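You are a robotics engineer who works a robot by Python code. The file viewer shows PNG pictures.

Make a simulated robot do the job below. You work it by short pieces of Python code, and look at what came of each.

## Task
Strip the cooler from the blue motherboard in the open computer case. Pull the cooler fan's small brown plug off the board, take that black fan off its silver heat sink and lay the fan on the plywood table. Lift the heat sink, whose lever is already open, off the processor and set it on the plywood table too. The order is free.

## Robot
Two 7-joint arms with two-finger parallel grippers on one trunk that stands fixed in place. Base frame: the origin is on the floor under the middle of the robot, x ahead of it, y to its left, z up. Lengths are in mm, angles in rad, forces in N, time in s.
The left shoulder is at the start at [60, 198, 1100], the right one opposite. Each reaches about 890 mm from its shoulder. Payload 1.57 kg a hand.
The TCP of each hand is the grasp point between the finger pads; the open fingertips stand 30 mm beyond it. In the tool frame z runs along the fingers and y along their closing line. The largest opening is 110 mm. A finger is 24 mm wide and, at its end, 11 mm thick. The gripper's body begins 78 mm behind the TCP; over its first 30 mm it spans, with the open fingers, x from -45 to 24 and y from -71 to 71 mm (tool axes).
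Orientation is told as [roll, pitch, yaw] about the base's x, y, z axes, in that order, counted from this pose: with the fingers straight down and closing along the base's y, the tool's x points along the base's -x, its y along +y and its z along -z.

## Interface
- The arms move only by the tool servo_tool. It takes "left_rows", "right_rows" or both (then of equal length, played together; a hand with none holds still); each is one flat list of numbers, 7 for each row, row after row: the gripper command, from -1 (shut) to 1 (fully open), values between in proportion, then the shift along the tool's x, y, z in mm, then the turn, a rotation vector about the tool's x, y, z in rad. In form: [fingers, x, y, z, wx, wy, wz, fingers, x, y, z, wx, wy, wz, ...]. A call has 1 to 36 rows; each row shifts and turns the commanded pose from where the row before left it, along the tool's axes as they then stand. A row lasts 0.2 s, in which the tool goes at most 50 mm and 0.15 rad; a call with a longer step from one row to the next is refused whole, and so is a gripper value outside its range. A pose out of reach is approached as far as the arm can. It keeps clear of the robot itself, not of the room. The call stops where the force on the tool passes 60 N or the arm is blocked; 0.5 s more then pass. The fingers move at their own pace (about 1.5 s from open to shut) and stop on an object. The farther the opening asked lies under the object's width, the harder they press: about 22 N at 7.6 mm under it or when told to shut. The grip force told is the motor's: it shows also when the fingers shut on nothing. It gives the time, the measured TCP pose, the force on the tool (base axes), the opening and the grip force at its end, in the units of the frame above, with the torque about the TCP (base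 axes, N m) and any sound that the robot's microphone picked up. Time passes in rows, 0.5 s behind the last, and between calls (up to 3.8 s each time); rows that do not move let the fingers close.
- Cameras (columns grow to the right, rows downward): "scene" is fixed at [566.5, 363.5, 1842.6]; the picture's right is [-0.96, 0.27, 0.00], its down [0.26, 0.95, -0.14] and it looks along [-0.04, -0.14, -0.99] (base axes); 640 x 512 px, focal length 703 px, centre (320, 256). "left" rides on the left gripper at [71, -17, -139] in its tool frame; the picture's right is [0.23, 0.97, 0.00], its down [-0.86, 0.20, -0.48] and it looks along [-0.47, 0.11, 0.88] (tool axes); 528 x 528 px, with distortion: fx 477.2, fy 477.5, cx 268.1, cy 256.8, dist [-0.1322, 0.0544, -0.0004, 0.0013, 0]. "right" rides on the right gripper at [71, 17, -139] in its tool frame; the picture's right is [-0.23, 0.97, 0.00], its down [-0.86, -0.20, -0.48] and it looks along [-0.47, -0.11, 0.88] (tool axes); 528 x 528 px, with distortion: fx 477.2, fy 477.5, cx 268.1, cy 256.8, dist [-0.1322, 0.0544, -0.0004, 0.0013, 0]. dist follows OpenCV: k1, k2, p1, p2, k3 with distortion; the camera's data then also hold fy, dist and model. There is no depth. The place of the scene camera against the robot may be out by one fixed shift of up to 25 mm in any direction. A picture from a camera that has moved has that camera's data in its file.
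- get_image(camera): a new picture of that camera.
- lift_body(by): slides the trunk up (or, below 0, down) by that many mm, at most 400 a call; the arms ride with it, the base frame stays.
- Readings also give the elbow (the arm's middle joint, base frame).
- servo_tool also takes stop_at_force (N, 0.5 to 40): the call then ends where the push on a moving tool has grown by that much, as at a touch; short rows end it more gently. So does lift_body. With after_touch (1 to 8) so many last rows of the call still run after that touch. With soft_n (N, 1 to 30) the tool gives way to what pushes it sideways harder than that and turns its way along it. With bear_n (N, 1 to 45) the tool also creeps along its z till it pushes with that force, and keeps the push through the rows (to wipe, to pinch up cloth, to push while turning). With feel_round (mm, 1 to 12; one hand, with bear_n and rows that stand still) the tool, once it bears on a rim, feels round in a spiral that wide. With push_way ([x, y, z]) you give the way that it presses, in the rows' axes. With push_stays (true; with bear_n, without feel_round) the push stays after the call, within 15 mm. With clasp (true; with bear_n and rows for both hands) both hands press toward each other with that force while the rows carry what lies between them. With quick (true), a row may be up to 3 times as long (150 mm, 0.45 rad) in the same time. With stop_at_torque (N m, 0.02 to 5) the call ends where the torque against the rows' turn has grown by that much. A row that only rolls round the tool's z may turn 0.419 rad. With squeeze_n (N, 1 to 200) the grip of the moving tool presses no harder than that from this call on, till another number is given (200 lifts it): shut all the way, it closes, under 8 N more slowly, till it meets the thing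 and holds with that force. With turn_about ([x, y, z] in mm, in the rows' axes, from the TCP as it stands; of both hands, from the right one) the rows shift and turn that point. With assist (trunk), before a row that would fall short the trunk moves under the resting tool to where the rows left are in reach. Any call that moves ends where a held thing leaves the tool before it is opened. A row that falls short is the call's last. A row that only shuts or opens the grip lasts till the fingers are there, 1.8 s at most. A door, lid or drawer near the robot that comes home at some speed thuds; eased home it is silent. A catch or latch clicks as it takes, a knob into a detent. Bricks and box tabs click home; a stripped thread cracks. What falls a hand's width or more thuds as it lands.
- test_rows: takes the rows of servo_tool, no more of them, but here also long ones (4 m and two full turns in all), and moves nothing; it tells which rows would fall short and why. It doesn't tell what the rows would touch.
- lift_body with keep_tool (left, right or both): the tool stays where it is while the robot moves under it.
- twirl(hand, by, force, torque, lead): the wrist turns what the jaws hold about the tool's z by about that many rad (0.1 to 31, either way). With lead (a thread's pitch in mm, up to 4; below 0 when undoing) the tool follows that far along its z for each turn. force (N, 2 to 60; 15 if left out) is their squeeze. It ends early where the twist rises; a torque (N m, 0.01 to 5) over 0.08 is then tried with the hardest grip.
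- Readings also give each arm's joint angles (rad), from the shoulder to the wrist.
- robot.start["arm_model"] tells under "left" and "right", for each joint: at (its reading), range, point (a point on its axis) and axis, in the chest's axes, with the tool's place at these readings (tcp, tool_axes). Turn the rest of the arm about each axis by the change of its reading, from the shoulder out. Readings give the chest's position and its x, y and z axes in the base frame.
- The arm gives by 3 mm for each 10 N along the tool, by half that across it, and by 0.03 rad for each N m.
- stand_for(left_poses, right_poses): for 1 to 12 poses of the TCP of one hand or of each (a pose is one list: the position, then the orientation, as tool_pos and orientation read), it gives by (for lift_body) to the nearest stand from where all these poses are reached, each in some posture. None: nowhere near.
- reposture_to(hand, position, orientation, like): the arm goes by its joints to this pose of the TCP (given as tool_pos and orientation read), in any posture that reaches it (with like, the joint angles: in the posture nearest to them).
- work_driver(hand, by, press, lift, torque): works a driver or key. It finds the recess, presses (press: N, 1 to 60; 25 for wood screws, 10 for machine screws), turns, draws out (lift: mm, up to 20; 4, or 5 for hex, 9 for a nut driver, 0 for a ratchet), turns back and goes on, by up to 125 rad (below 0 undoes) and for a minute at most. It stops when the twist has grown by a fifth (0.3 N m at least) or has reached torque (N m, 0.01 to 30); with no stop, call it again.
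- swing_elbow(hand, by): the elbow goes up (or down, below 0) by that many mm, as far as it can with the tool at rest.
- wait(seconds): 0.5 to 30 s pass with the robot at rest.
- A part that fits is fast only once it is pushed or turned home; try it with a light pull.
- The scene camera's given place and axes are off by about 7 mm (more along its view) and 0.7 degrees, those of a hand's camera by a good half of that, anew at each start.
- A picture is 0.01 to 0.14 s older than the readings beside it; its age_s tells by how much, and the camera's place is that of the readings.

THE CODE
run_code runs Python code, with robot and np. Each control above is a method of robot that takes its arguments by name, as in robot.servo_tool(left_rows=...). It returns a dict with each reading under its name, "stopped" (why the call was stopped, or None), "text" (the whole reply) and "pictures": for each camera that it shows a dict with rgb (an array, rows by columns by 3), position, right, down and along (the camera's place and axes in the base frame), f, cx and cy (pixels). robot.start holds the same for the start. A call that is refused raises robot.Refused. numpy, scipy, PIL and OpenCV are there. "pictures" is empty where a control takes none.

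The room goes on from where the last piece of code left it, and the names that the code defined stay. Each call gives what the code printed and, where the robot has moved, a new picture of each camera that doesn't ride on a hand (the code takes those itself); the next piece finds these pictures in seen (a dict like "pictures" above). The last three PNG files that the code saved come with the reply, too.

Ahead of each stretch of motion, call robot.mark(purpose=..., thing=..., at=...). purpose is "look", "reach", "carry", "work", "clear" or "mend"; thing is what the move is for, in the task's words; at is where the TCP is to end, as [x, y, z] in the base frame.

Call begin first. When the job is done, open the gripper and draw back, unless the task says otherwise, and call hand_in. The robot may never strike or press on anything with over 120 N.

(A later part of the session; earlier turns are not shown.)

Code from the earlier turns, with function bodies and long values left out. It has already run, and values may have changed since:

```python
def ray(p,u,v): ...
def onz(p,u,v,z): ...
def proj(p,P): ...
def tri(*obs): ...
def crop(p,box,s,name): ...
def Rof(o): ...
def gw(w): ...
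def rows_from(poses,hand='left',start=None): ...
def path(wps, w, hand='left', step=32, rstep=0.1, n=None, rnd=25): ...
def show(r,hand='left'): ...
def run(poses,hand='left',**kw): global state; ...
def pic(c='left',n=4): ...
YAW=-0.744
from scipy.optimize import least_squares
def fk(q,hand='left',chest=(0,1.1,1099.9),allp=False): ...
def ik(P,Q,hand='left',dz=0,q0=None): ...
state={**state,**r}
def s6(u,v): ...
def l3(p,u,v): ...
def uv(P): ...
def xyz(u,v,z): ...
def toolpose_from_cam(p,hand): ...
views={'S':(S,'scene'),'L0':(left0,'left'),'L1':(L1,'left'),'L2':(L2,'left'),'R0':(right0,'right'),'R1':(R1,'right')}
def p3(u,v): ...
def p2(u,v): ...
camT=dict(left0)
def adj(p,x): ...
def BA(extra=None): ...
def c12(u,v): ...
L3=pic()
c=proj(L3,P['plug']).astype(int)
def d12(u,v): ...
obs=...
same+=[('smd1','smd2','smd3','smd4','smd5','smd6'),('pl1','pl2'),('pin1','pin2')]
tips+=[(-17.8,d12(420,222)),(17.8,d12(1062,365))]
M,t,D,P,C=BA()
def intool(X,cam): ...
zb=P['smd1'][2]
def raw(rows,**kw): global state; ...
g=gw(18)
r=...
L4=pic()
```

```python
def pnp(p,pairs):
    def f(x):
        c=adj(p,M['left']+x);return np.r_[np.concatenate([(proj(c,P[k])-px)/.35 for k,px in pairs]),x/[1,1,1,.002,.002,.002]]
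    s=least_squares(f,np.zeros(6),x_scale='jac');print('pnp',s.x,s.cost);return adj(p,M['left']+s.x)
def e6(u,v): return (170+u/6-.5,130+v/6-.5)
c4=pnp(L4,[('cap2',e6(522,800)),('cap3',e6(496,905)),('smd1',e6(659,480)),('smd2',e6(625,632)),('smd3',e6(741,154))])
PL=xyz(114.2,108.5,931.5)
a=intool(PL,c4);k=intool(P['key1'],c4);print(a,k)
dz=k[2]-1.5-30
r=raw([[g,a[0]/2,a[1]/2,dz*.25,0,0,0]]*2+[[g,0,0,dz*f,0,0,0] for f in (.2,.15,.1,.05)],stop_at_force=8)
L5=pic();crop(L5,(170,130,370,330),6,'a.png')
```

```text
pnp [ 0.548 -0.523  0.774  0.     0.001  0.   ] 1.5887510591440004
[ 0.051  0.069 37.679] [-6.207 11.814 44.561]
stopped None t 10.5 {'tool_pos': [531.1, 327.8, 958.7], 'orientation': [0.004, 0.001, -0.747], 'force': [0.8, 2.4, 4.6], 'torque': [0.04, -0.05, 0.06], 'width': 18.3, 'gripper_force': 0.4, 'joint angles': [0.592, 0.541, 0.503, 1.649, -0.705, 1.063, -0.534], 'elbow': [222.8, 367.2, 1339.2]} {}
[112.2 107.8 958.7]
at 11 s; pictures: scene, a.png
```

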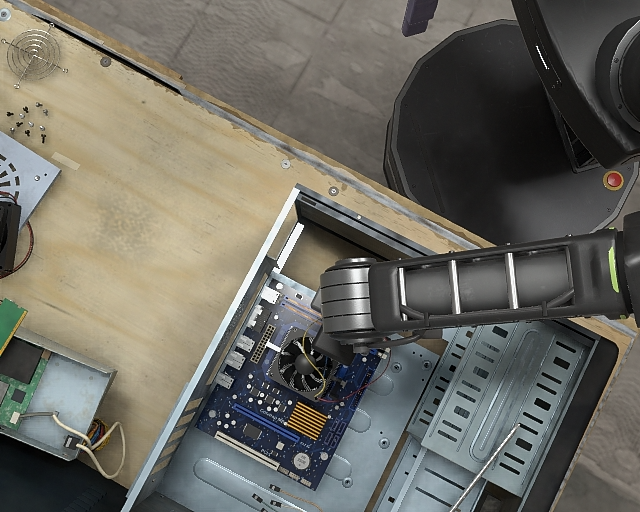

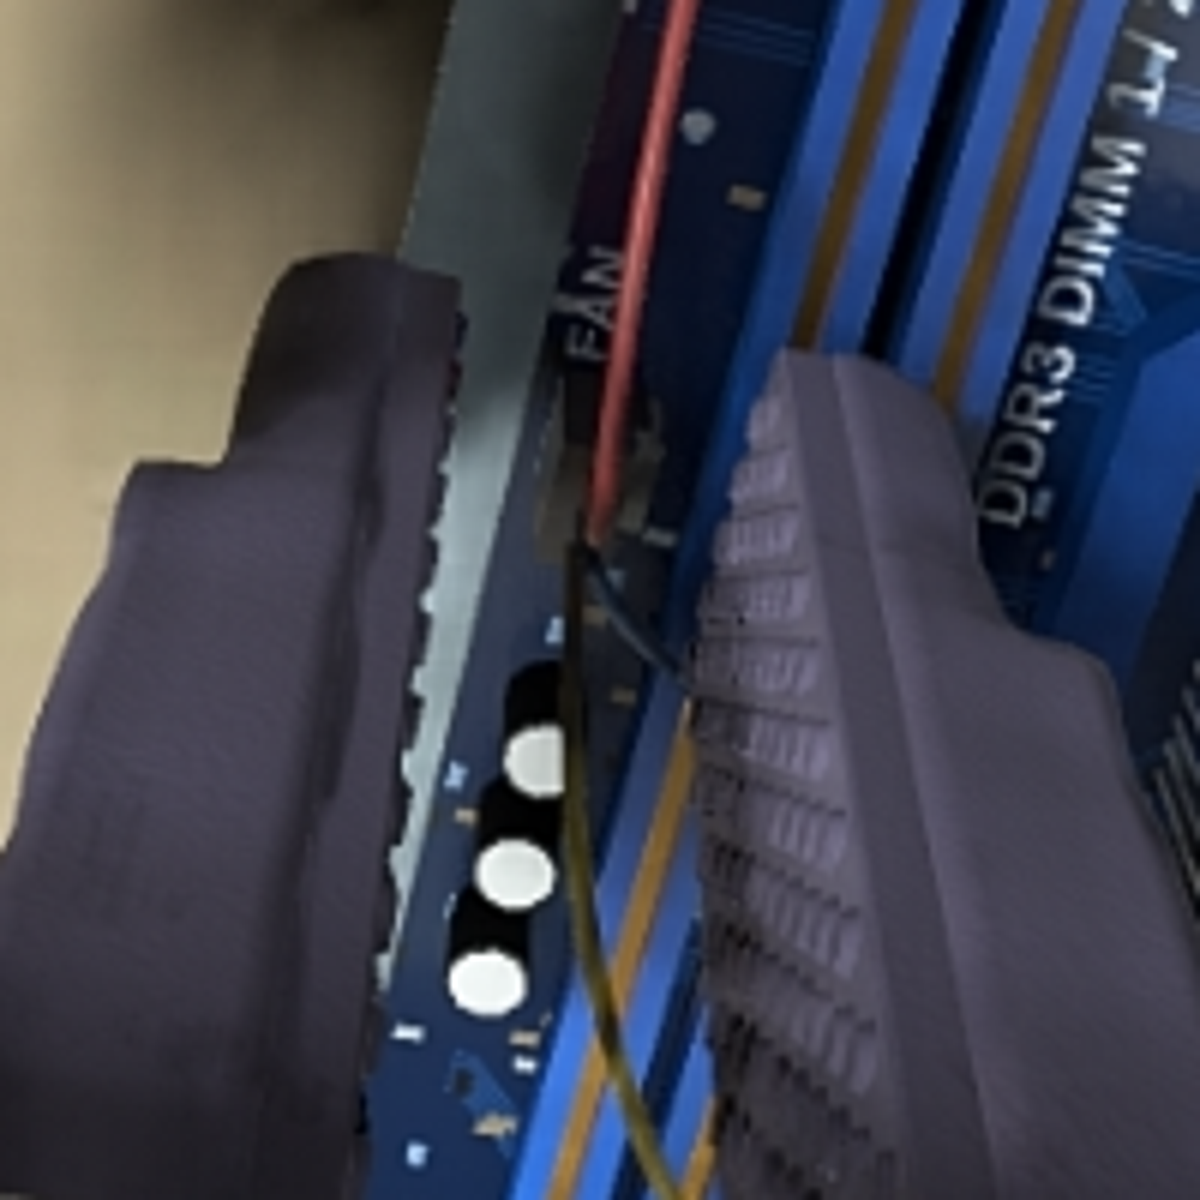

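```python
c5=pnp(L5,[('cap2',e6(515,874)),('cap3',e6(488,981)),('smd1',e6(659,538)),('smd2',e6(623,694)),('smd3',e6(746,196))])
print(intool(PL,c5),intool(P['key1'],c5))
crop(L5,(0,0,528,400),3,'a.png')
q=dict(L5);q['rgb']=(255*(L5['rgb']/255.)**.5).astype(np.uint8);crop(q,(225,165,315,265),12,'b.png')
```

```text
pnp [ 0.153  0.575  1.575 -0.     0.    -0.   ] 3.23273163053553
[ 0.396 -0.216 26.798] [-5.867 11.482 33.755]
at 11 s; pictures: a.png, b.png
```

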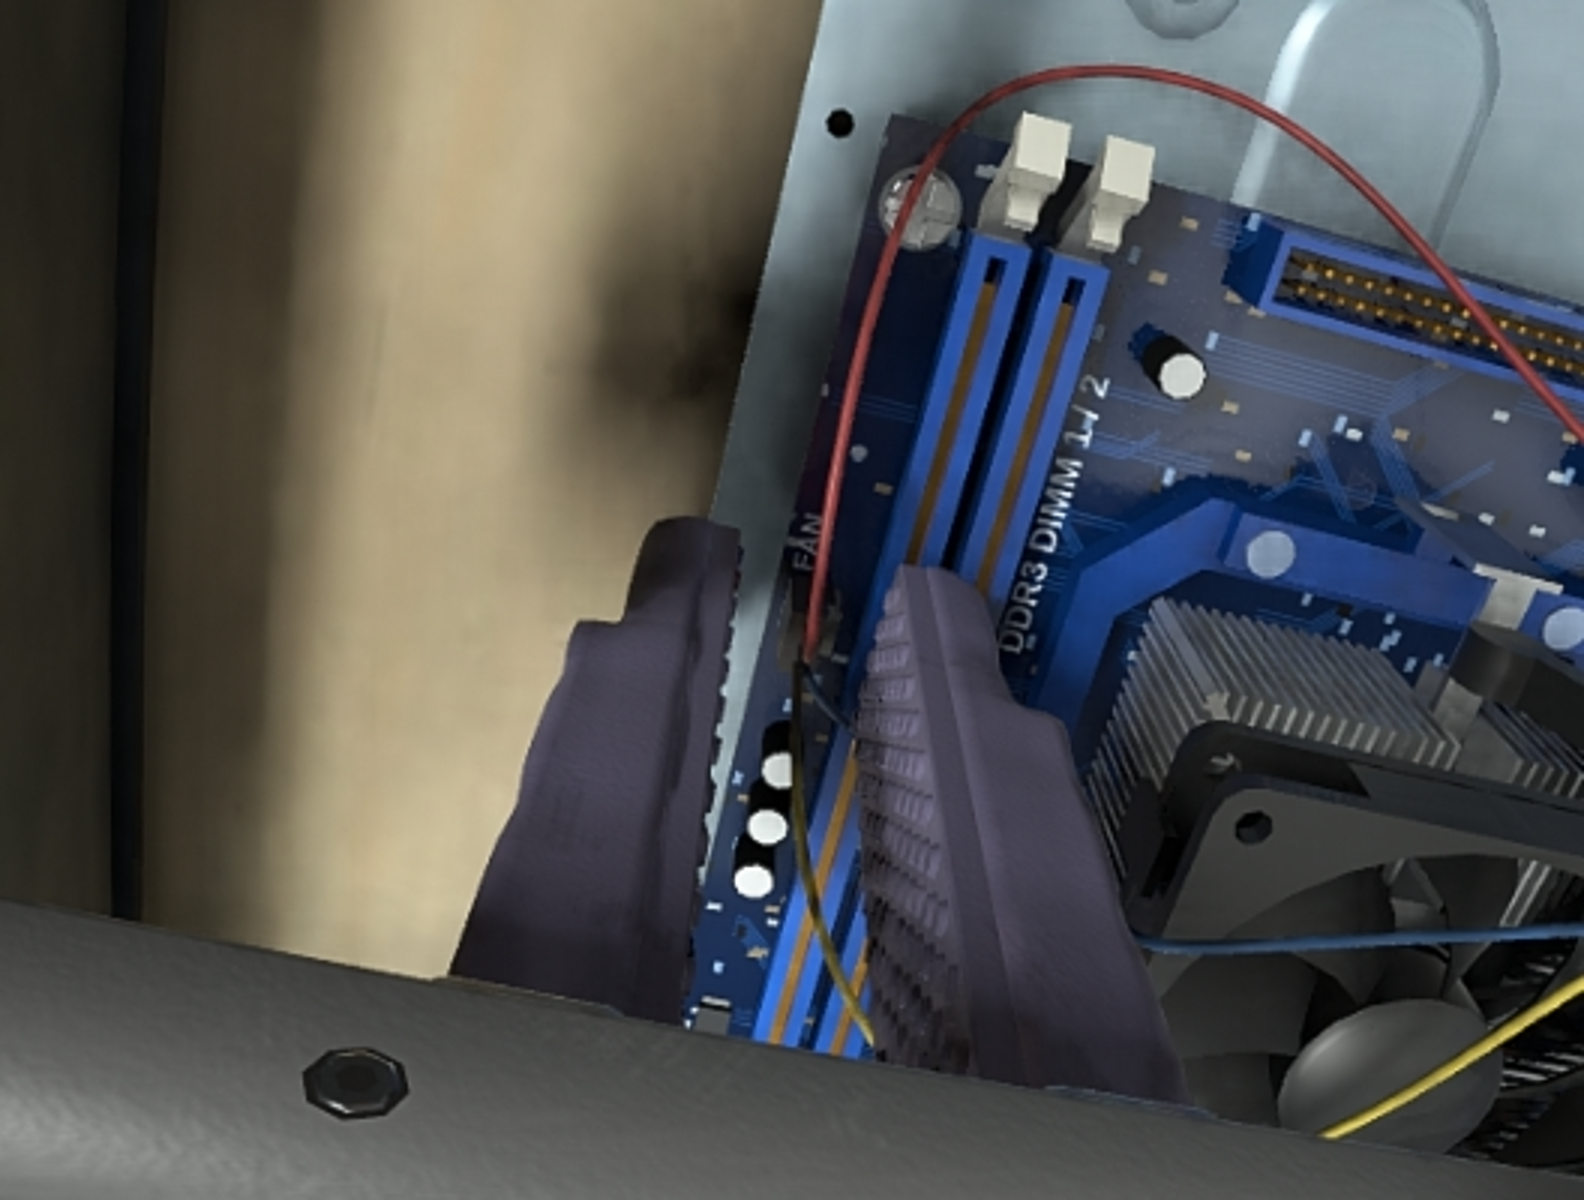

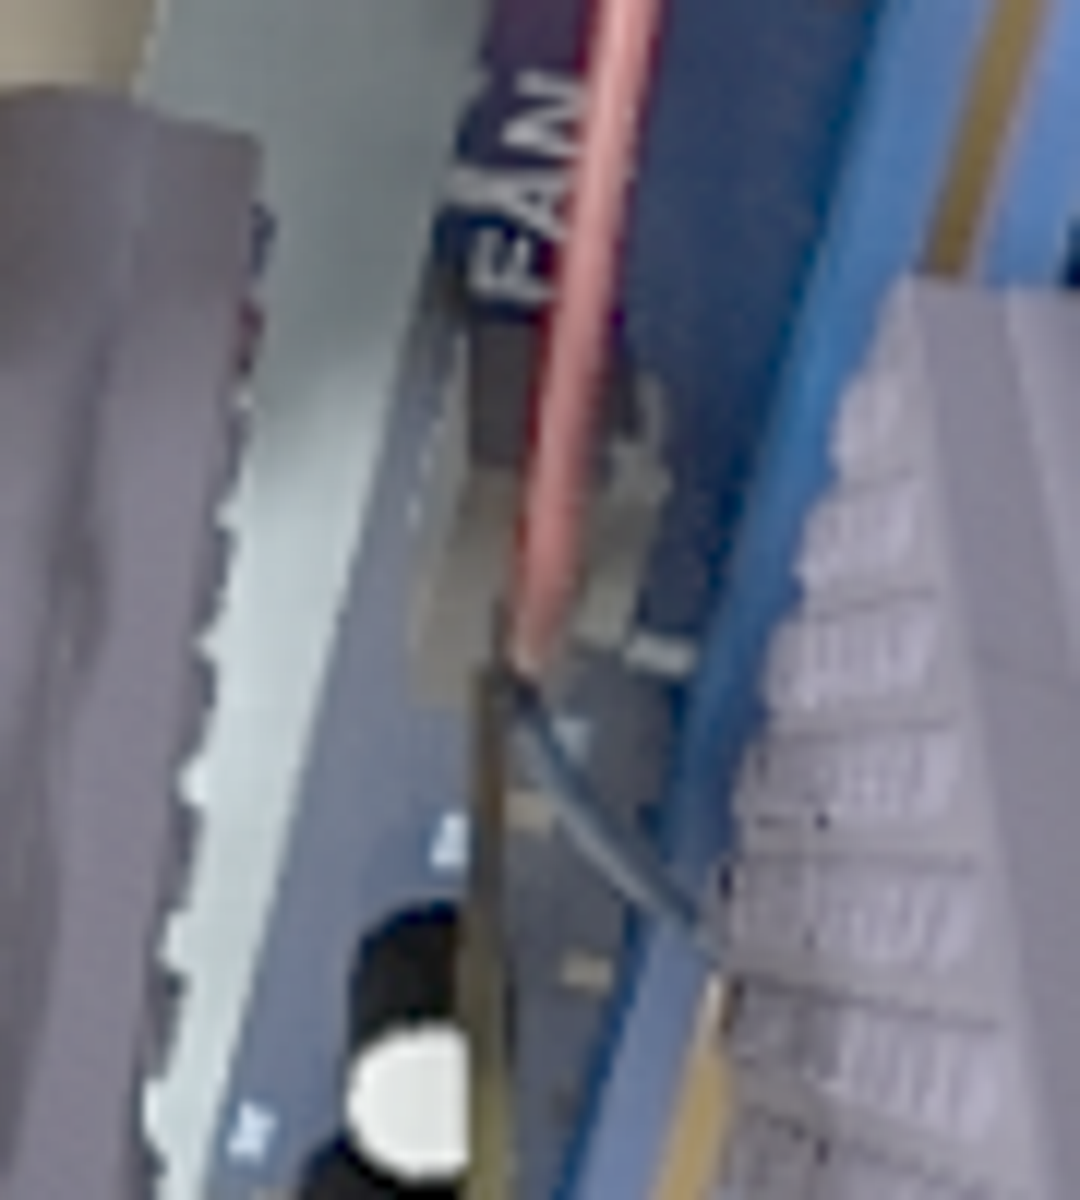

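```python
c5=pnp(L5,[('cap2',e6(515,874)),('cap3',e6(488,981)),('smd1',e6(659,538)),('smd2',e6(623,694)),('smd3',e6(746,196)),('hole2',p3(841,123)),('cap4',p3(1182,376)),('fanA',p3(1253,827)),('pin1',p3(1270,554)),('ramend2',p3(1074,289)),('smd6',p3(1501,415))])
print(intool(PL,c5),intool(P['key1'],c5))
print(proj(adj(camT,M['left']),[-12,10.5,30]),(225+720/12,165+950/12))
r=raw([[g,2.5,0,0,0,0,0],[g,2.5,0,0.3,0,0,0]],stop_at_force=8)
L6=pic();crop(L6,(0,0,528,400),3,'a.png')
```

```text
pnp [ 0.185  0.692  1.681  0.     0.    -0.002] 6.709179580406125
[ 0.473 -0.179 26.722] [-5.813 11.517 33.662]
[285.758 244.603] (285.0, 244.16666666666669)
stopped None t 11.5 {'tool_pos': [527.4, 332.2, 958.7], 'orientation': [0.005, 0.003, -0.747], 'force': [0.8, 0.2, 4.2], 'torque': [0.03, -0.12, 0.06], 'width': 18.4, 'gripper_force': 0.8, 'joint angles': [0.602, 0.532, 0.503, 1.662, -0.702, 1.054, -0.543], 'elbow': [220.4, 371.4, 1341.7]} {}
[117.9 108.5 958.7]
at 12 s; pictures: scene, a.png
```

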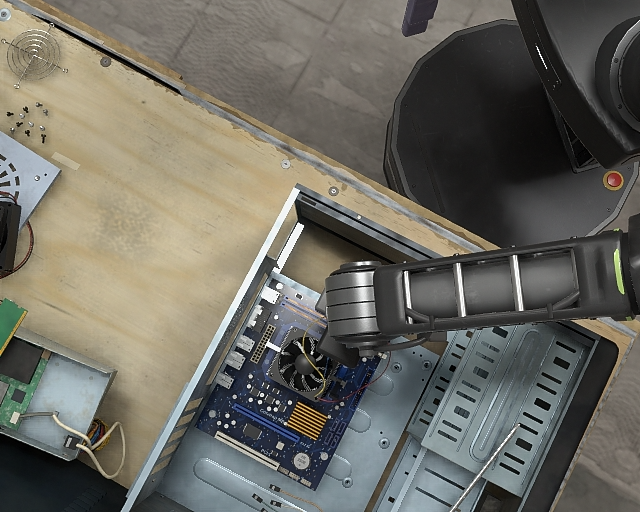

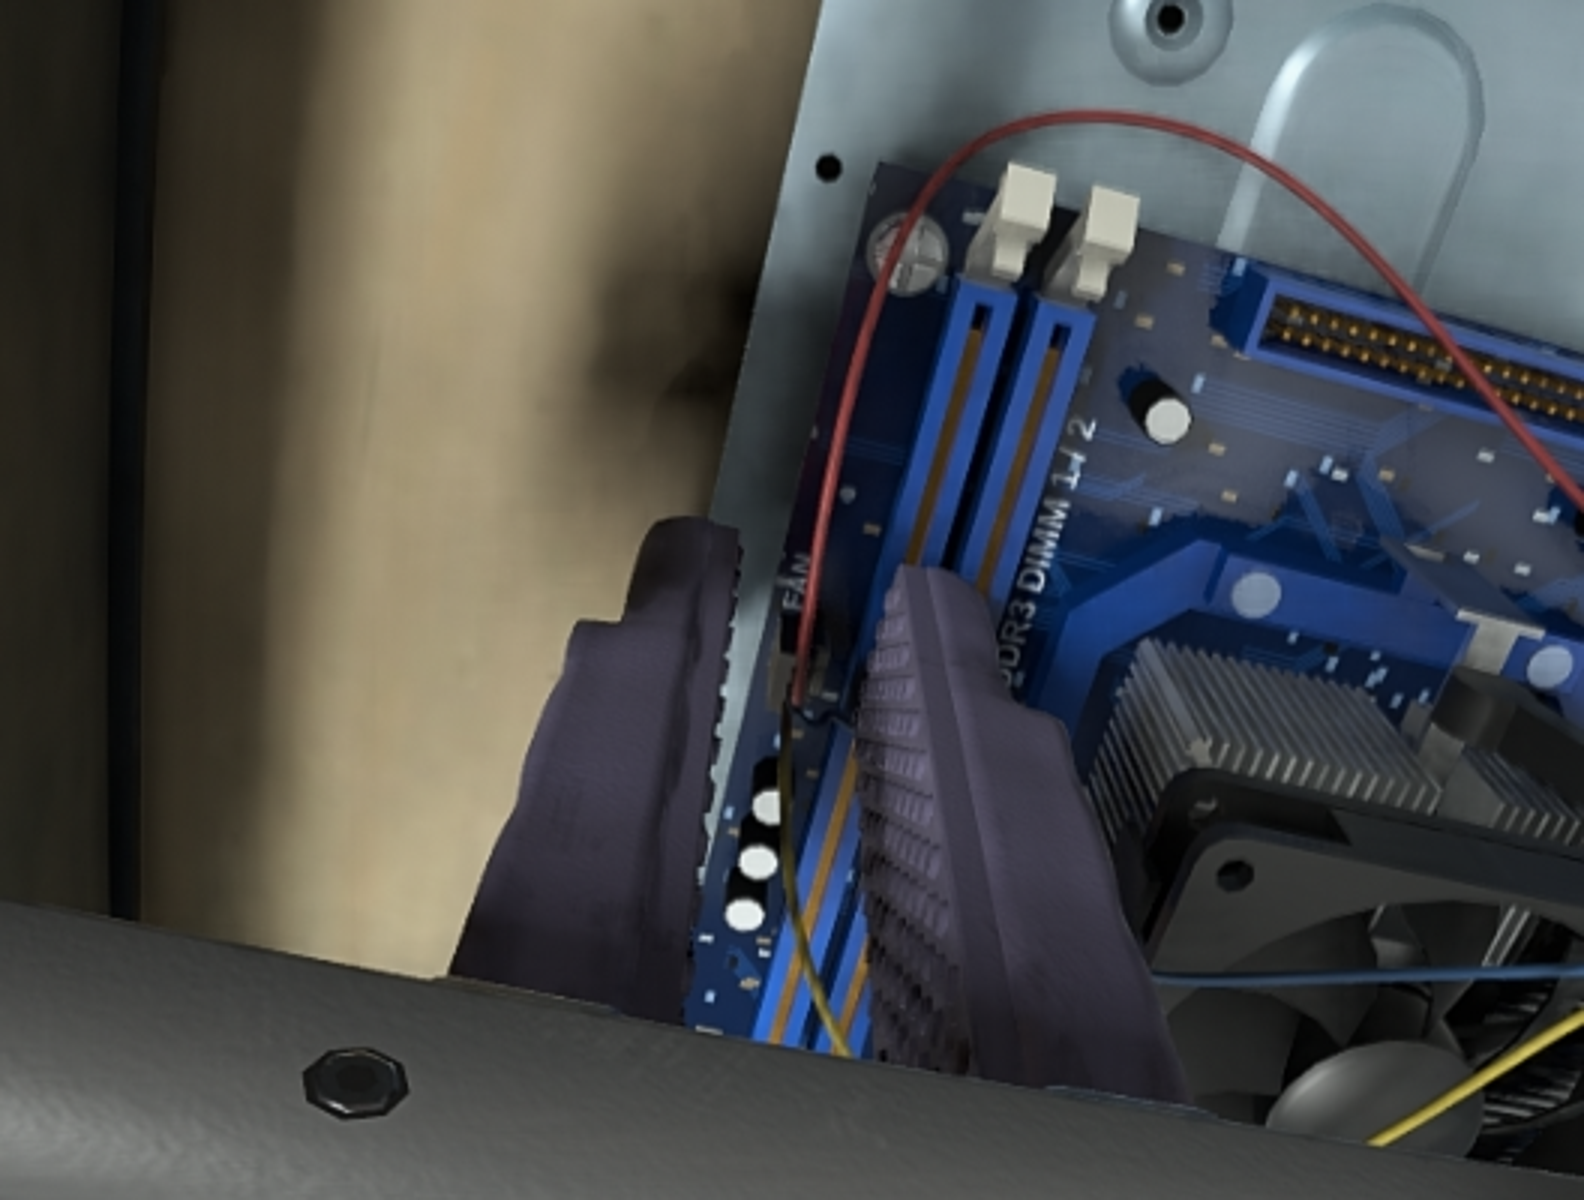

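```python
robot.mark(purpose='mend',thing="cooler fan's small brown plug",at=xyz(127,108.5,975).tolist())
g=gw(14)
r=raw([[g,0,0,-4,0,0,0],[g,2,0,-6,0,0,0],[g,4,0,-5,0,0,0],[g,3,0,-2,0,0,0]])
L7=pic();crop(L7,(0,0,528,400),3,'a.png')
```

```text
stopped None t 13.3 {'tool_pos': [518.3, 336.8, 975.1], 'orientation': [0.002, 0.002, -0.747], 'force': [0.2, 0.3, -0.2], 'torque': [-0.01, 0.01, 0.0], 'width': 14.5, 'gripper_force': 0.2, 'joint angles': [0.62, 0.482, 0.513, 1.684, -0.672, 1.07, -0.567], 'elbow': [209.1, 368.4, 1352.1]} {}
[127.8 105.7 975.1]
at 13 s; pictures: scene, a.png
```

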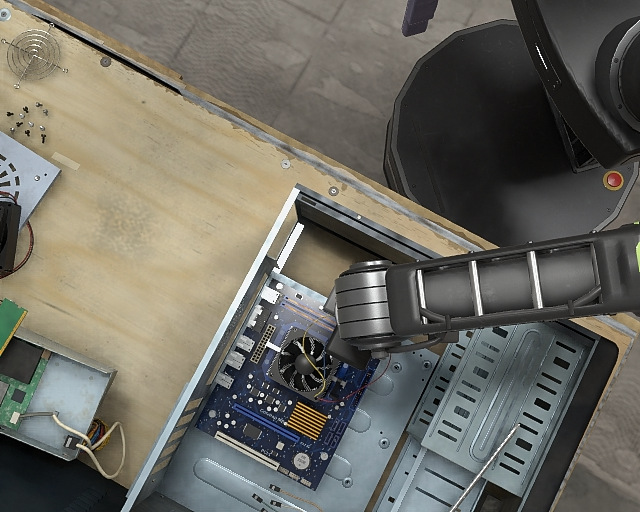

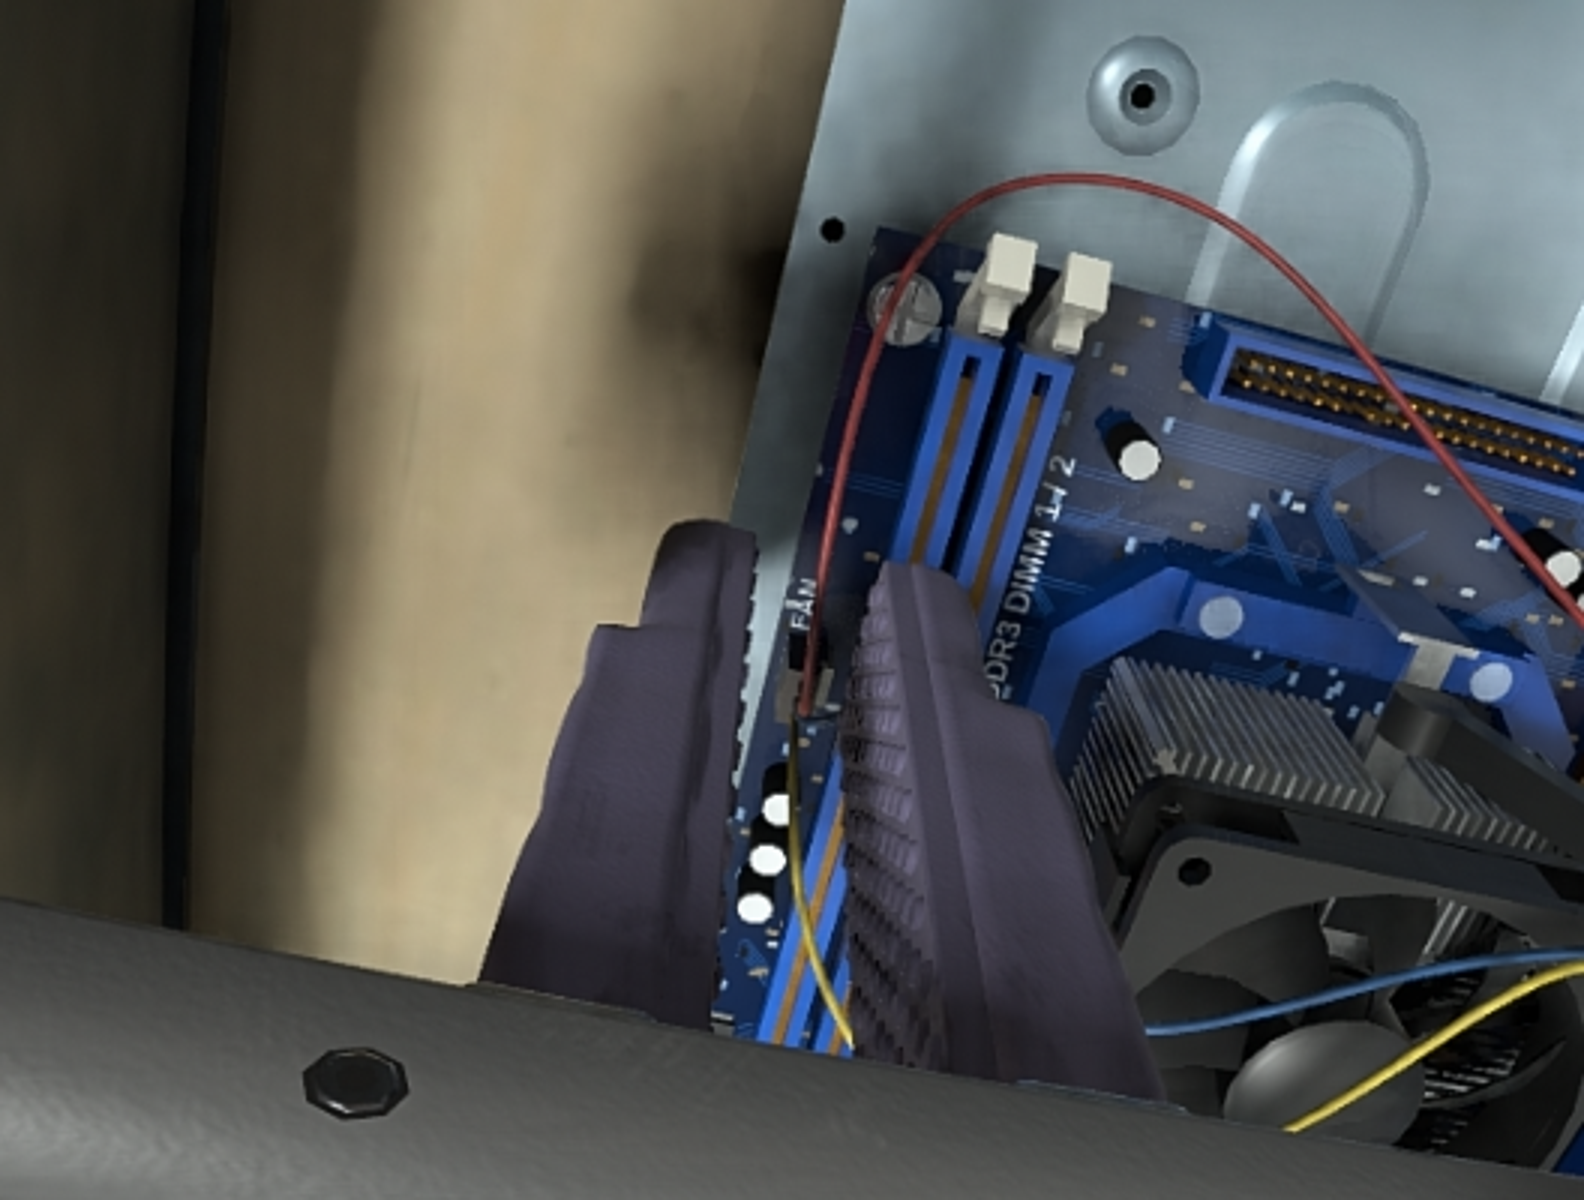

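```python
def gam(p,g=.55): q=dict(p);q['rgb']=(255*(p['rgb']/255.)**g).astype(np.uint8);return q
L7=pic(n=10)
crop(gam(L7),(235,195,315,275),14,'b.png')
S2=pic('scene',8);crop(S2,(290,300,370,380),12,'c.png')
c7=pnp(L7,[('cap2',p3(767,859)),('cap3',p3(755,907)),('smd3',p3(871,556)),('hole2',p3(833,230)),('cap4',p3(1140,460)),('fanA',p3(1193,870)),('pin1',p3(1221,617)),('ramend2',p3(1043,384)),('smd6',p3(1433,490))])
print(intool(PL,c7),intool(P['key1'],c7))
for z in (928,935,944): print(z,uv(onz(c7,*p3(835,712),z)))
```

```text
pnp [-0.872  0.451  0.539  0.001 -0.001 -0.002] 6.011217708824157
[-13.846   2.611  41.486] [-20.142  14.327  48.382]
928 [111.5 114.6 928. ]
935 [114.8 113.6 935. ]
944 [119.1 112.4 944. ]
at 13 s; pictures: b.png, c.png
```

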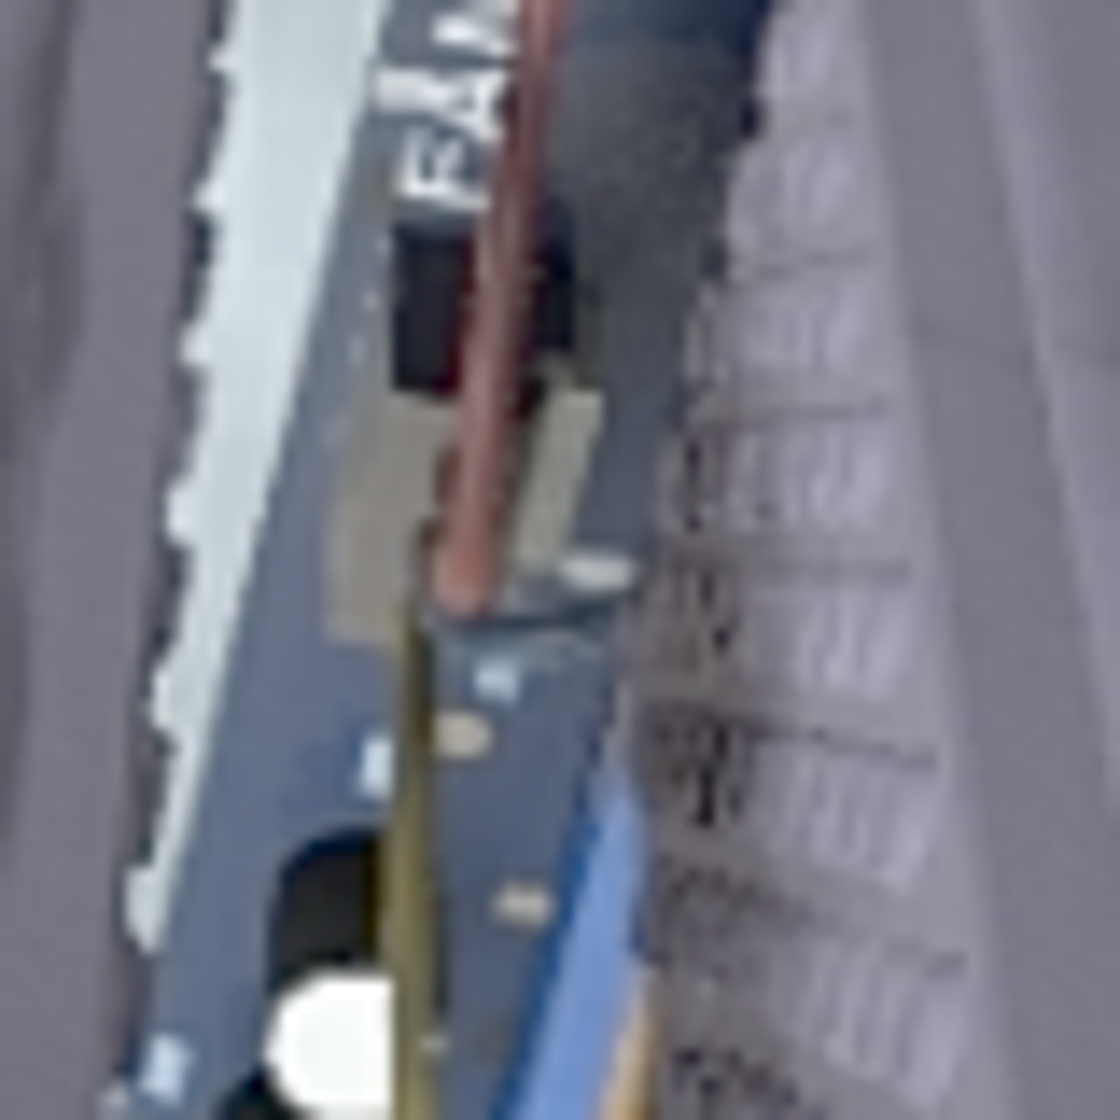

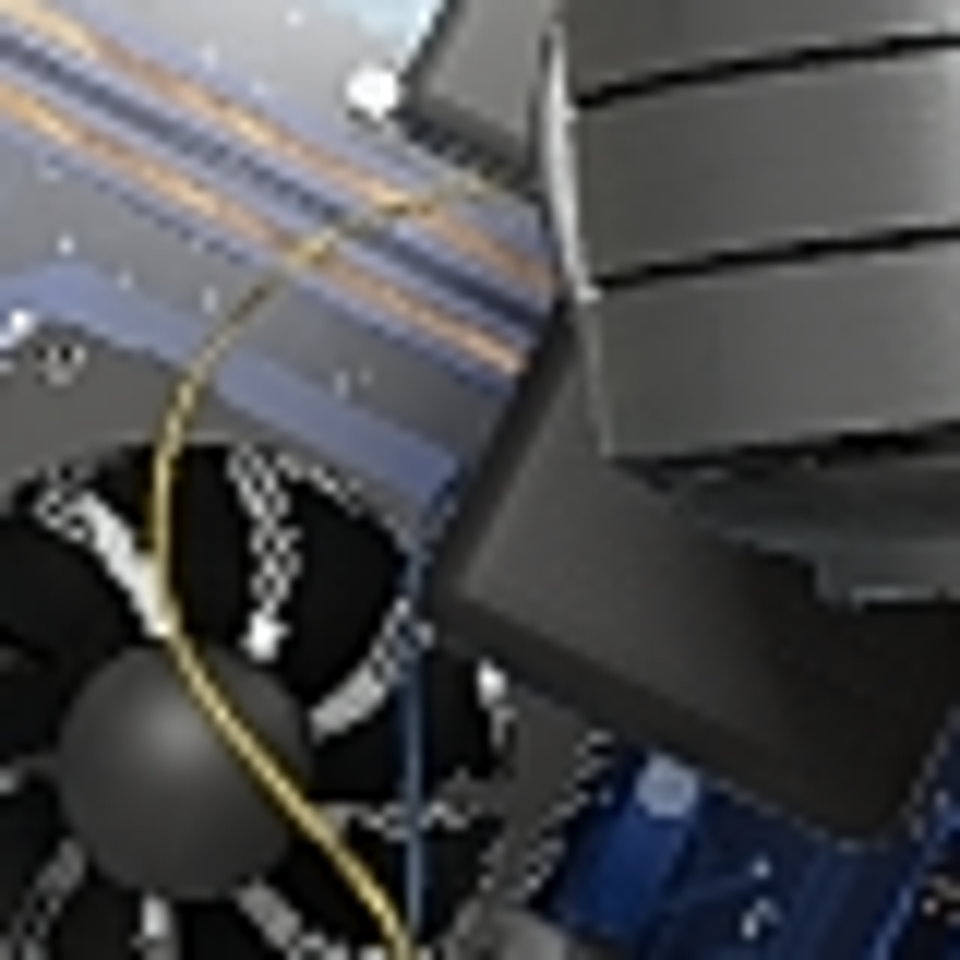

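```python
robot.mark(purpose='mend',thing="cooler fan's small brown plug",at=xyz(130,108,990).tolist())
r=raw([[g,0.5,0.5,-4,0,0,0],[g,1,1,-7,0,0,0],[g,1,0.5,-4,0,0,0]])
L8=pic(n=8);crop(L8,(0,0,528,400),3,'a.png');crop(gam(L8),(235,195,315,275),14,'b.png')
```

```text
stopped None t 14.4 {'tool_pos': [518.7, 339.5, 988.0], 'orientation': [0.002, 0.002, -0.747], 'force': [-0.3, 0.8, 0.4], 'torque': [0.01, -0.01, -0.03], 'width': 14.5, 'gripper_force': 0.0, 'joint angles': [0.621, 0.461, 0.52, 1.669, -0.653, 1.101, -0.588], 'elbow': [206.9, 366.4, 1358.3]} {}
[129.3 108.  988. ]
at 14 s; pictures: scene, a.png, b.png
```

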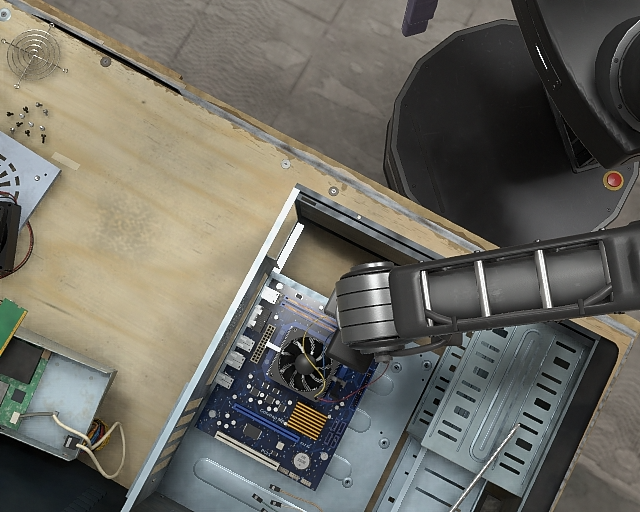

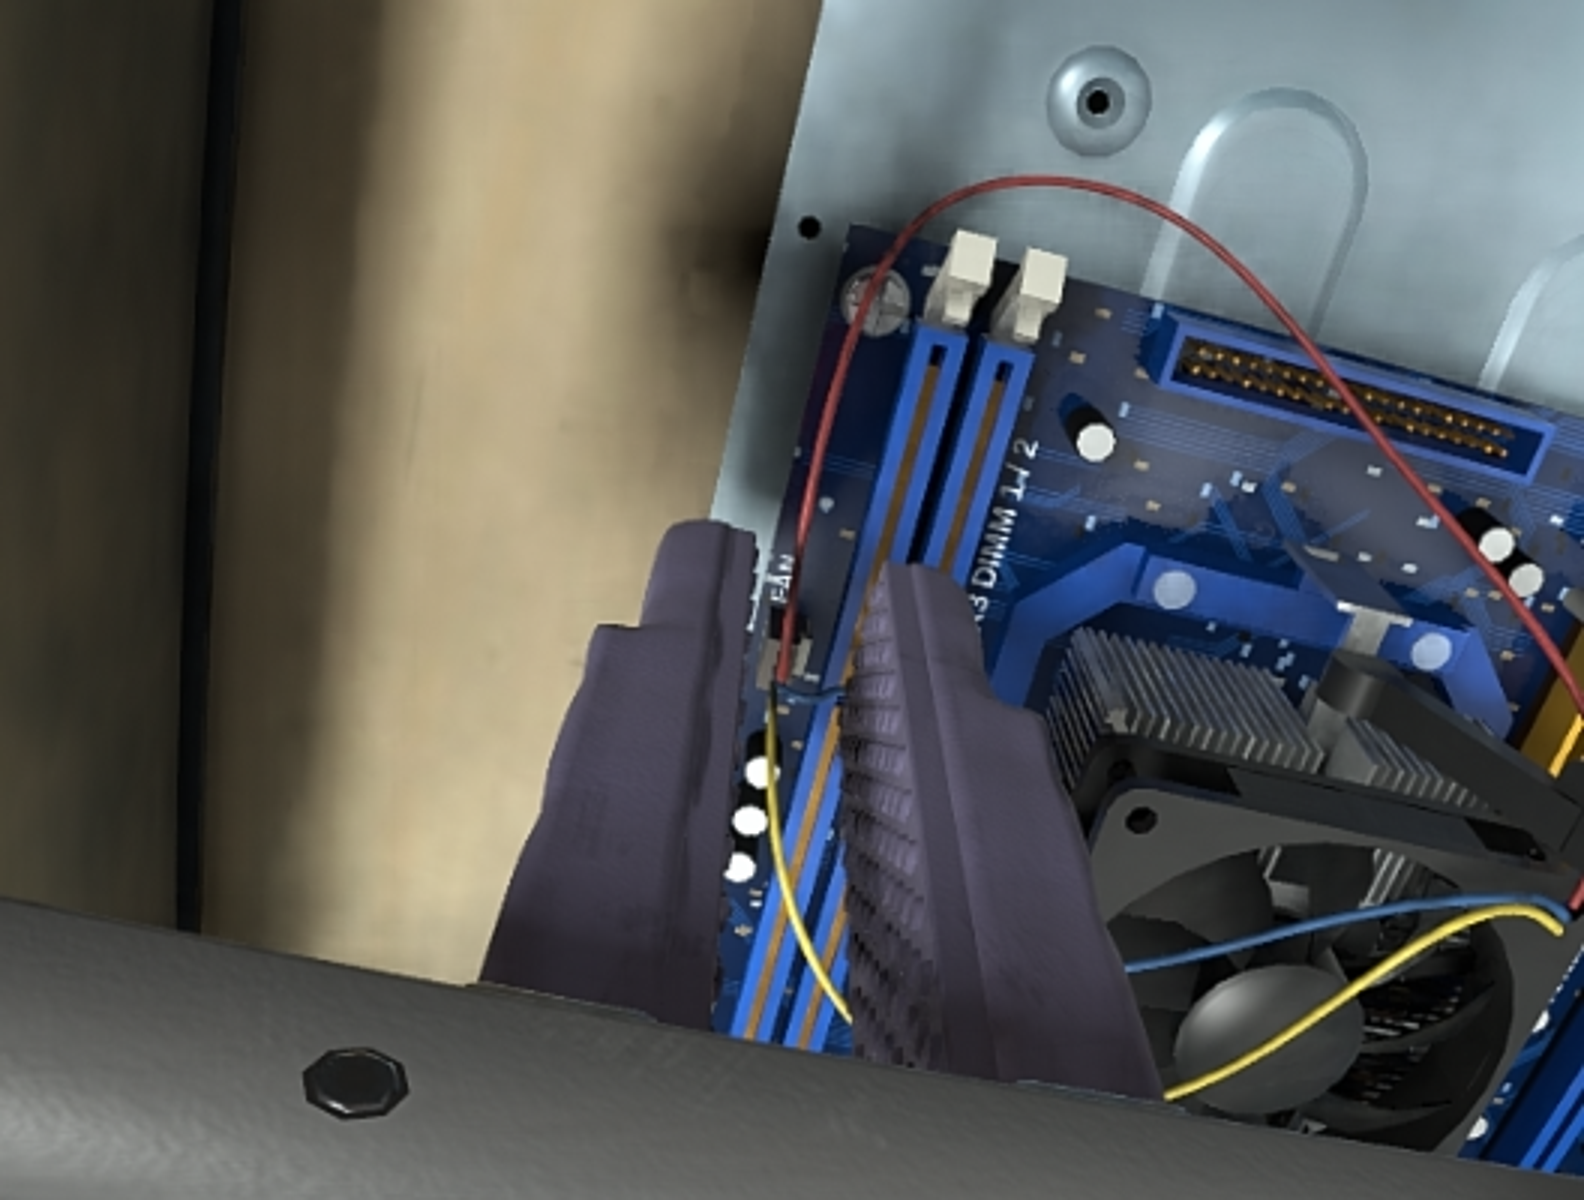

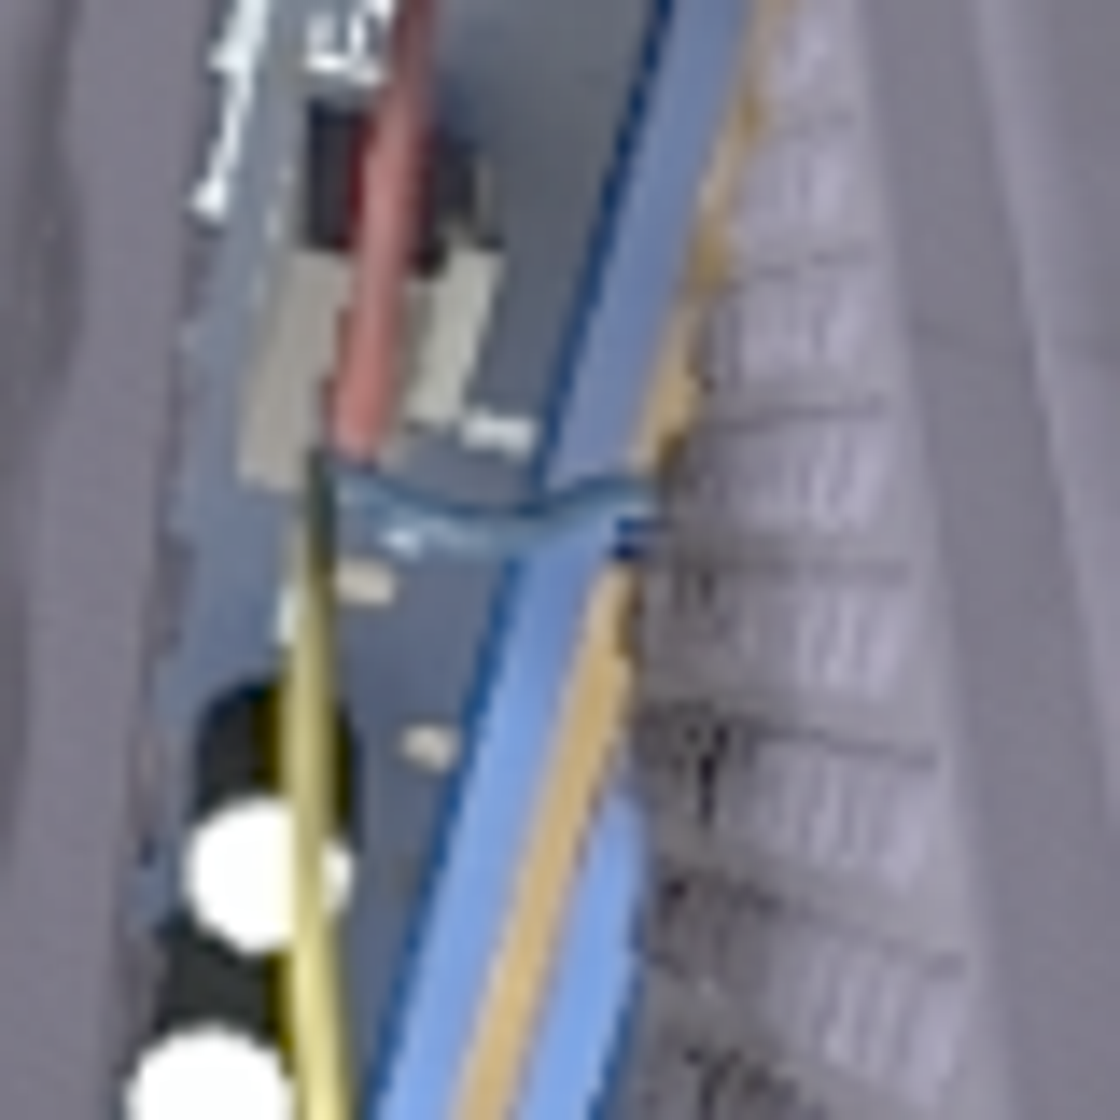

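```python
c8=pnp(L8,[('cap2',p3(749,820)),('smd3',p3(847,534)),('hole2',p3(809,227)),('cap4',p3(1095,442)),('fanA',p3(1141,819)),('pin1',p3(1174,589)),('ramend2',p3(1005,371)),('smd6',p3(1374,470)),('boss',p3(1098,101))])
a=intool(PL,c8);k=intool(P['key1'],c8);print(a,k)
robot.mark(purpose='reach',thing="cooler fan's small brown plug",at=xyz(118.5,108.5,957).tolist())
dz=k[2]-1.5-30;dx=a[0]+21
rows=[[g,dx*.4,a[1]*.5,dz*.12,0,0,0],[g,dx*.4,a[1]*.5,dz*.17,0,0,0],[g,dx*.2,0,dz*.18,0,0,0],[g,0,0,dz*.18,0,0,0],[g,0,0,dz*.18,0,0,0],[g,0,0,dz*.12,0,0,0],[g,-2,0,dz*.05,0,0,0],[g,-4,0,0,0,0,0],[g,-4.5,0,0,0,0,0],[g,-4,0,0,0,0,0],[g,-2.5,0,0,0,0,0]]
r=raw(rows,stop_at_force=8)
L9=pic(n=8);crop(L9,(0,0,528,400),3,'a.png');crop(gam(L9),(225,185,305,265),14,'b.png')
```

```text
pnp [-0.593 -0.087  0.11   0.001  0.001 -0.   ] 4.907806077572712
[-16.053  -0.058  55.472] [-22.34   11.646  62.398]
stopped None t 17.2 {'tool_pos': [526.8, 333.6, 958.5], 'orientation': [0.002, 0.002, -0.747], 'force': [-0.5, 0.0, 0.6], 'torque': [0.0, 0.0, 0.0], 'width': 14.5, 'gripper_force': 0.1, 'joint angles': [0.592, 0.532, 0.489, 1.655, -0.693, 1.056, -0.55], 'elbow': [222.7, 368.2, 1343.4]} {}
[119.3 109.1 958.5]
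at 17 s; pictures: scene, a.png, b.png
```

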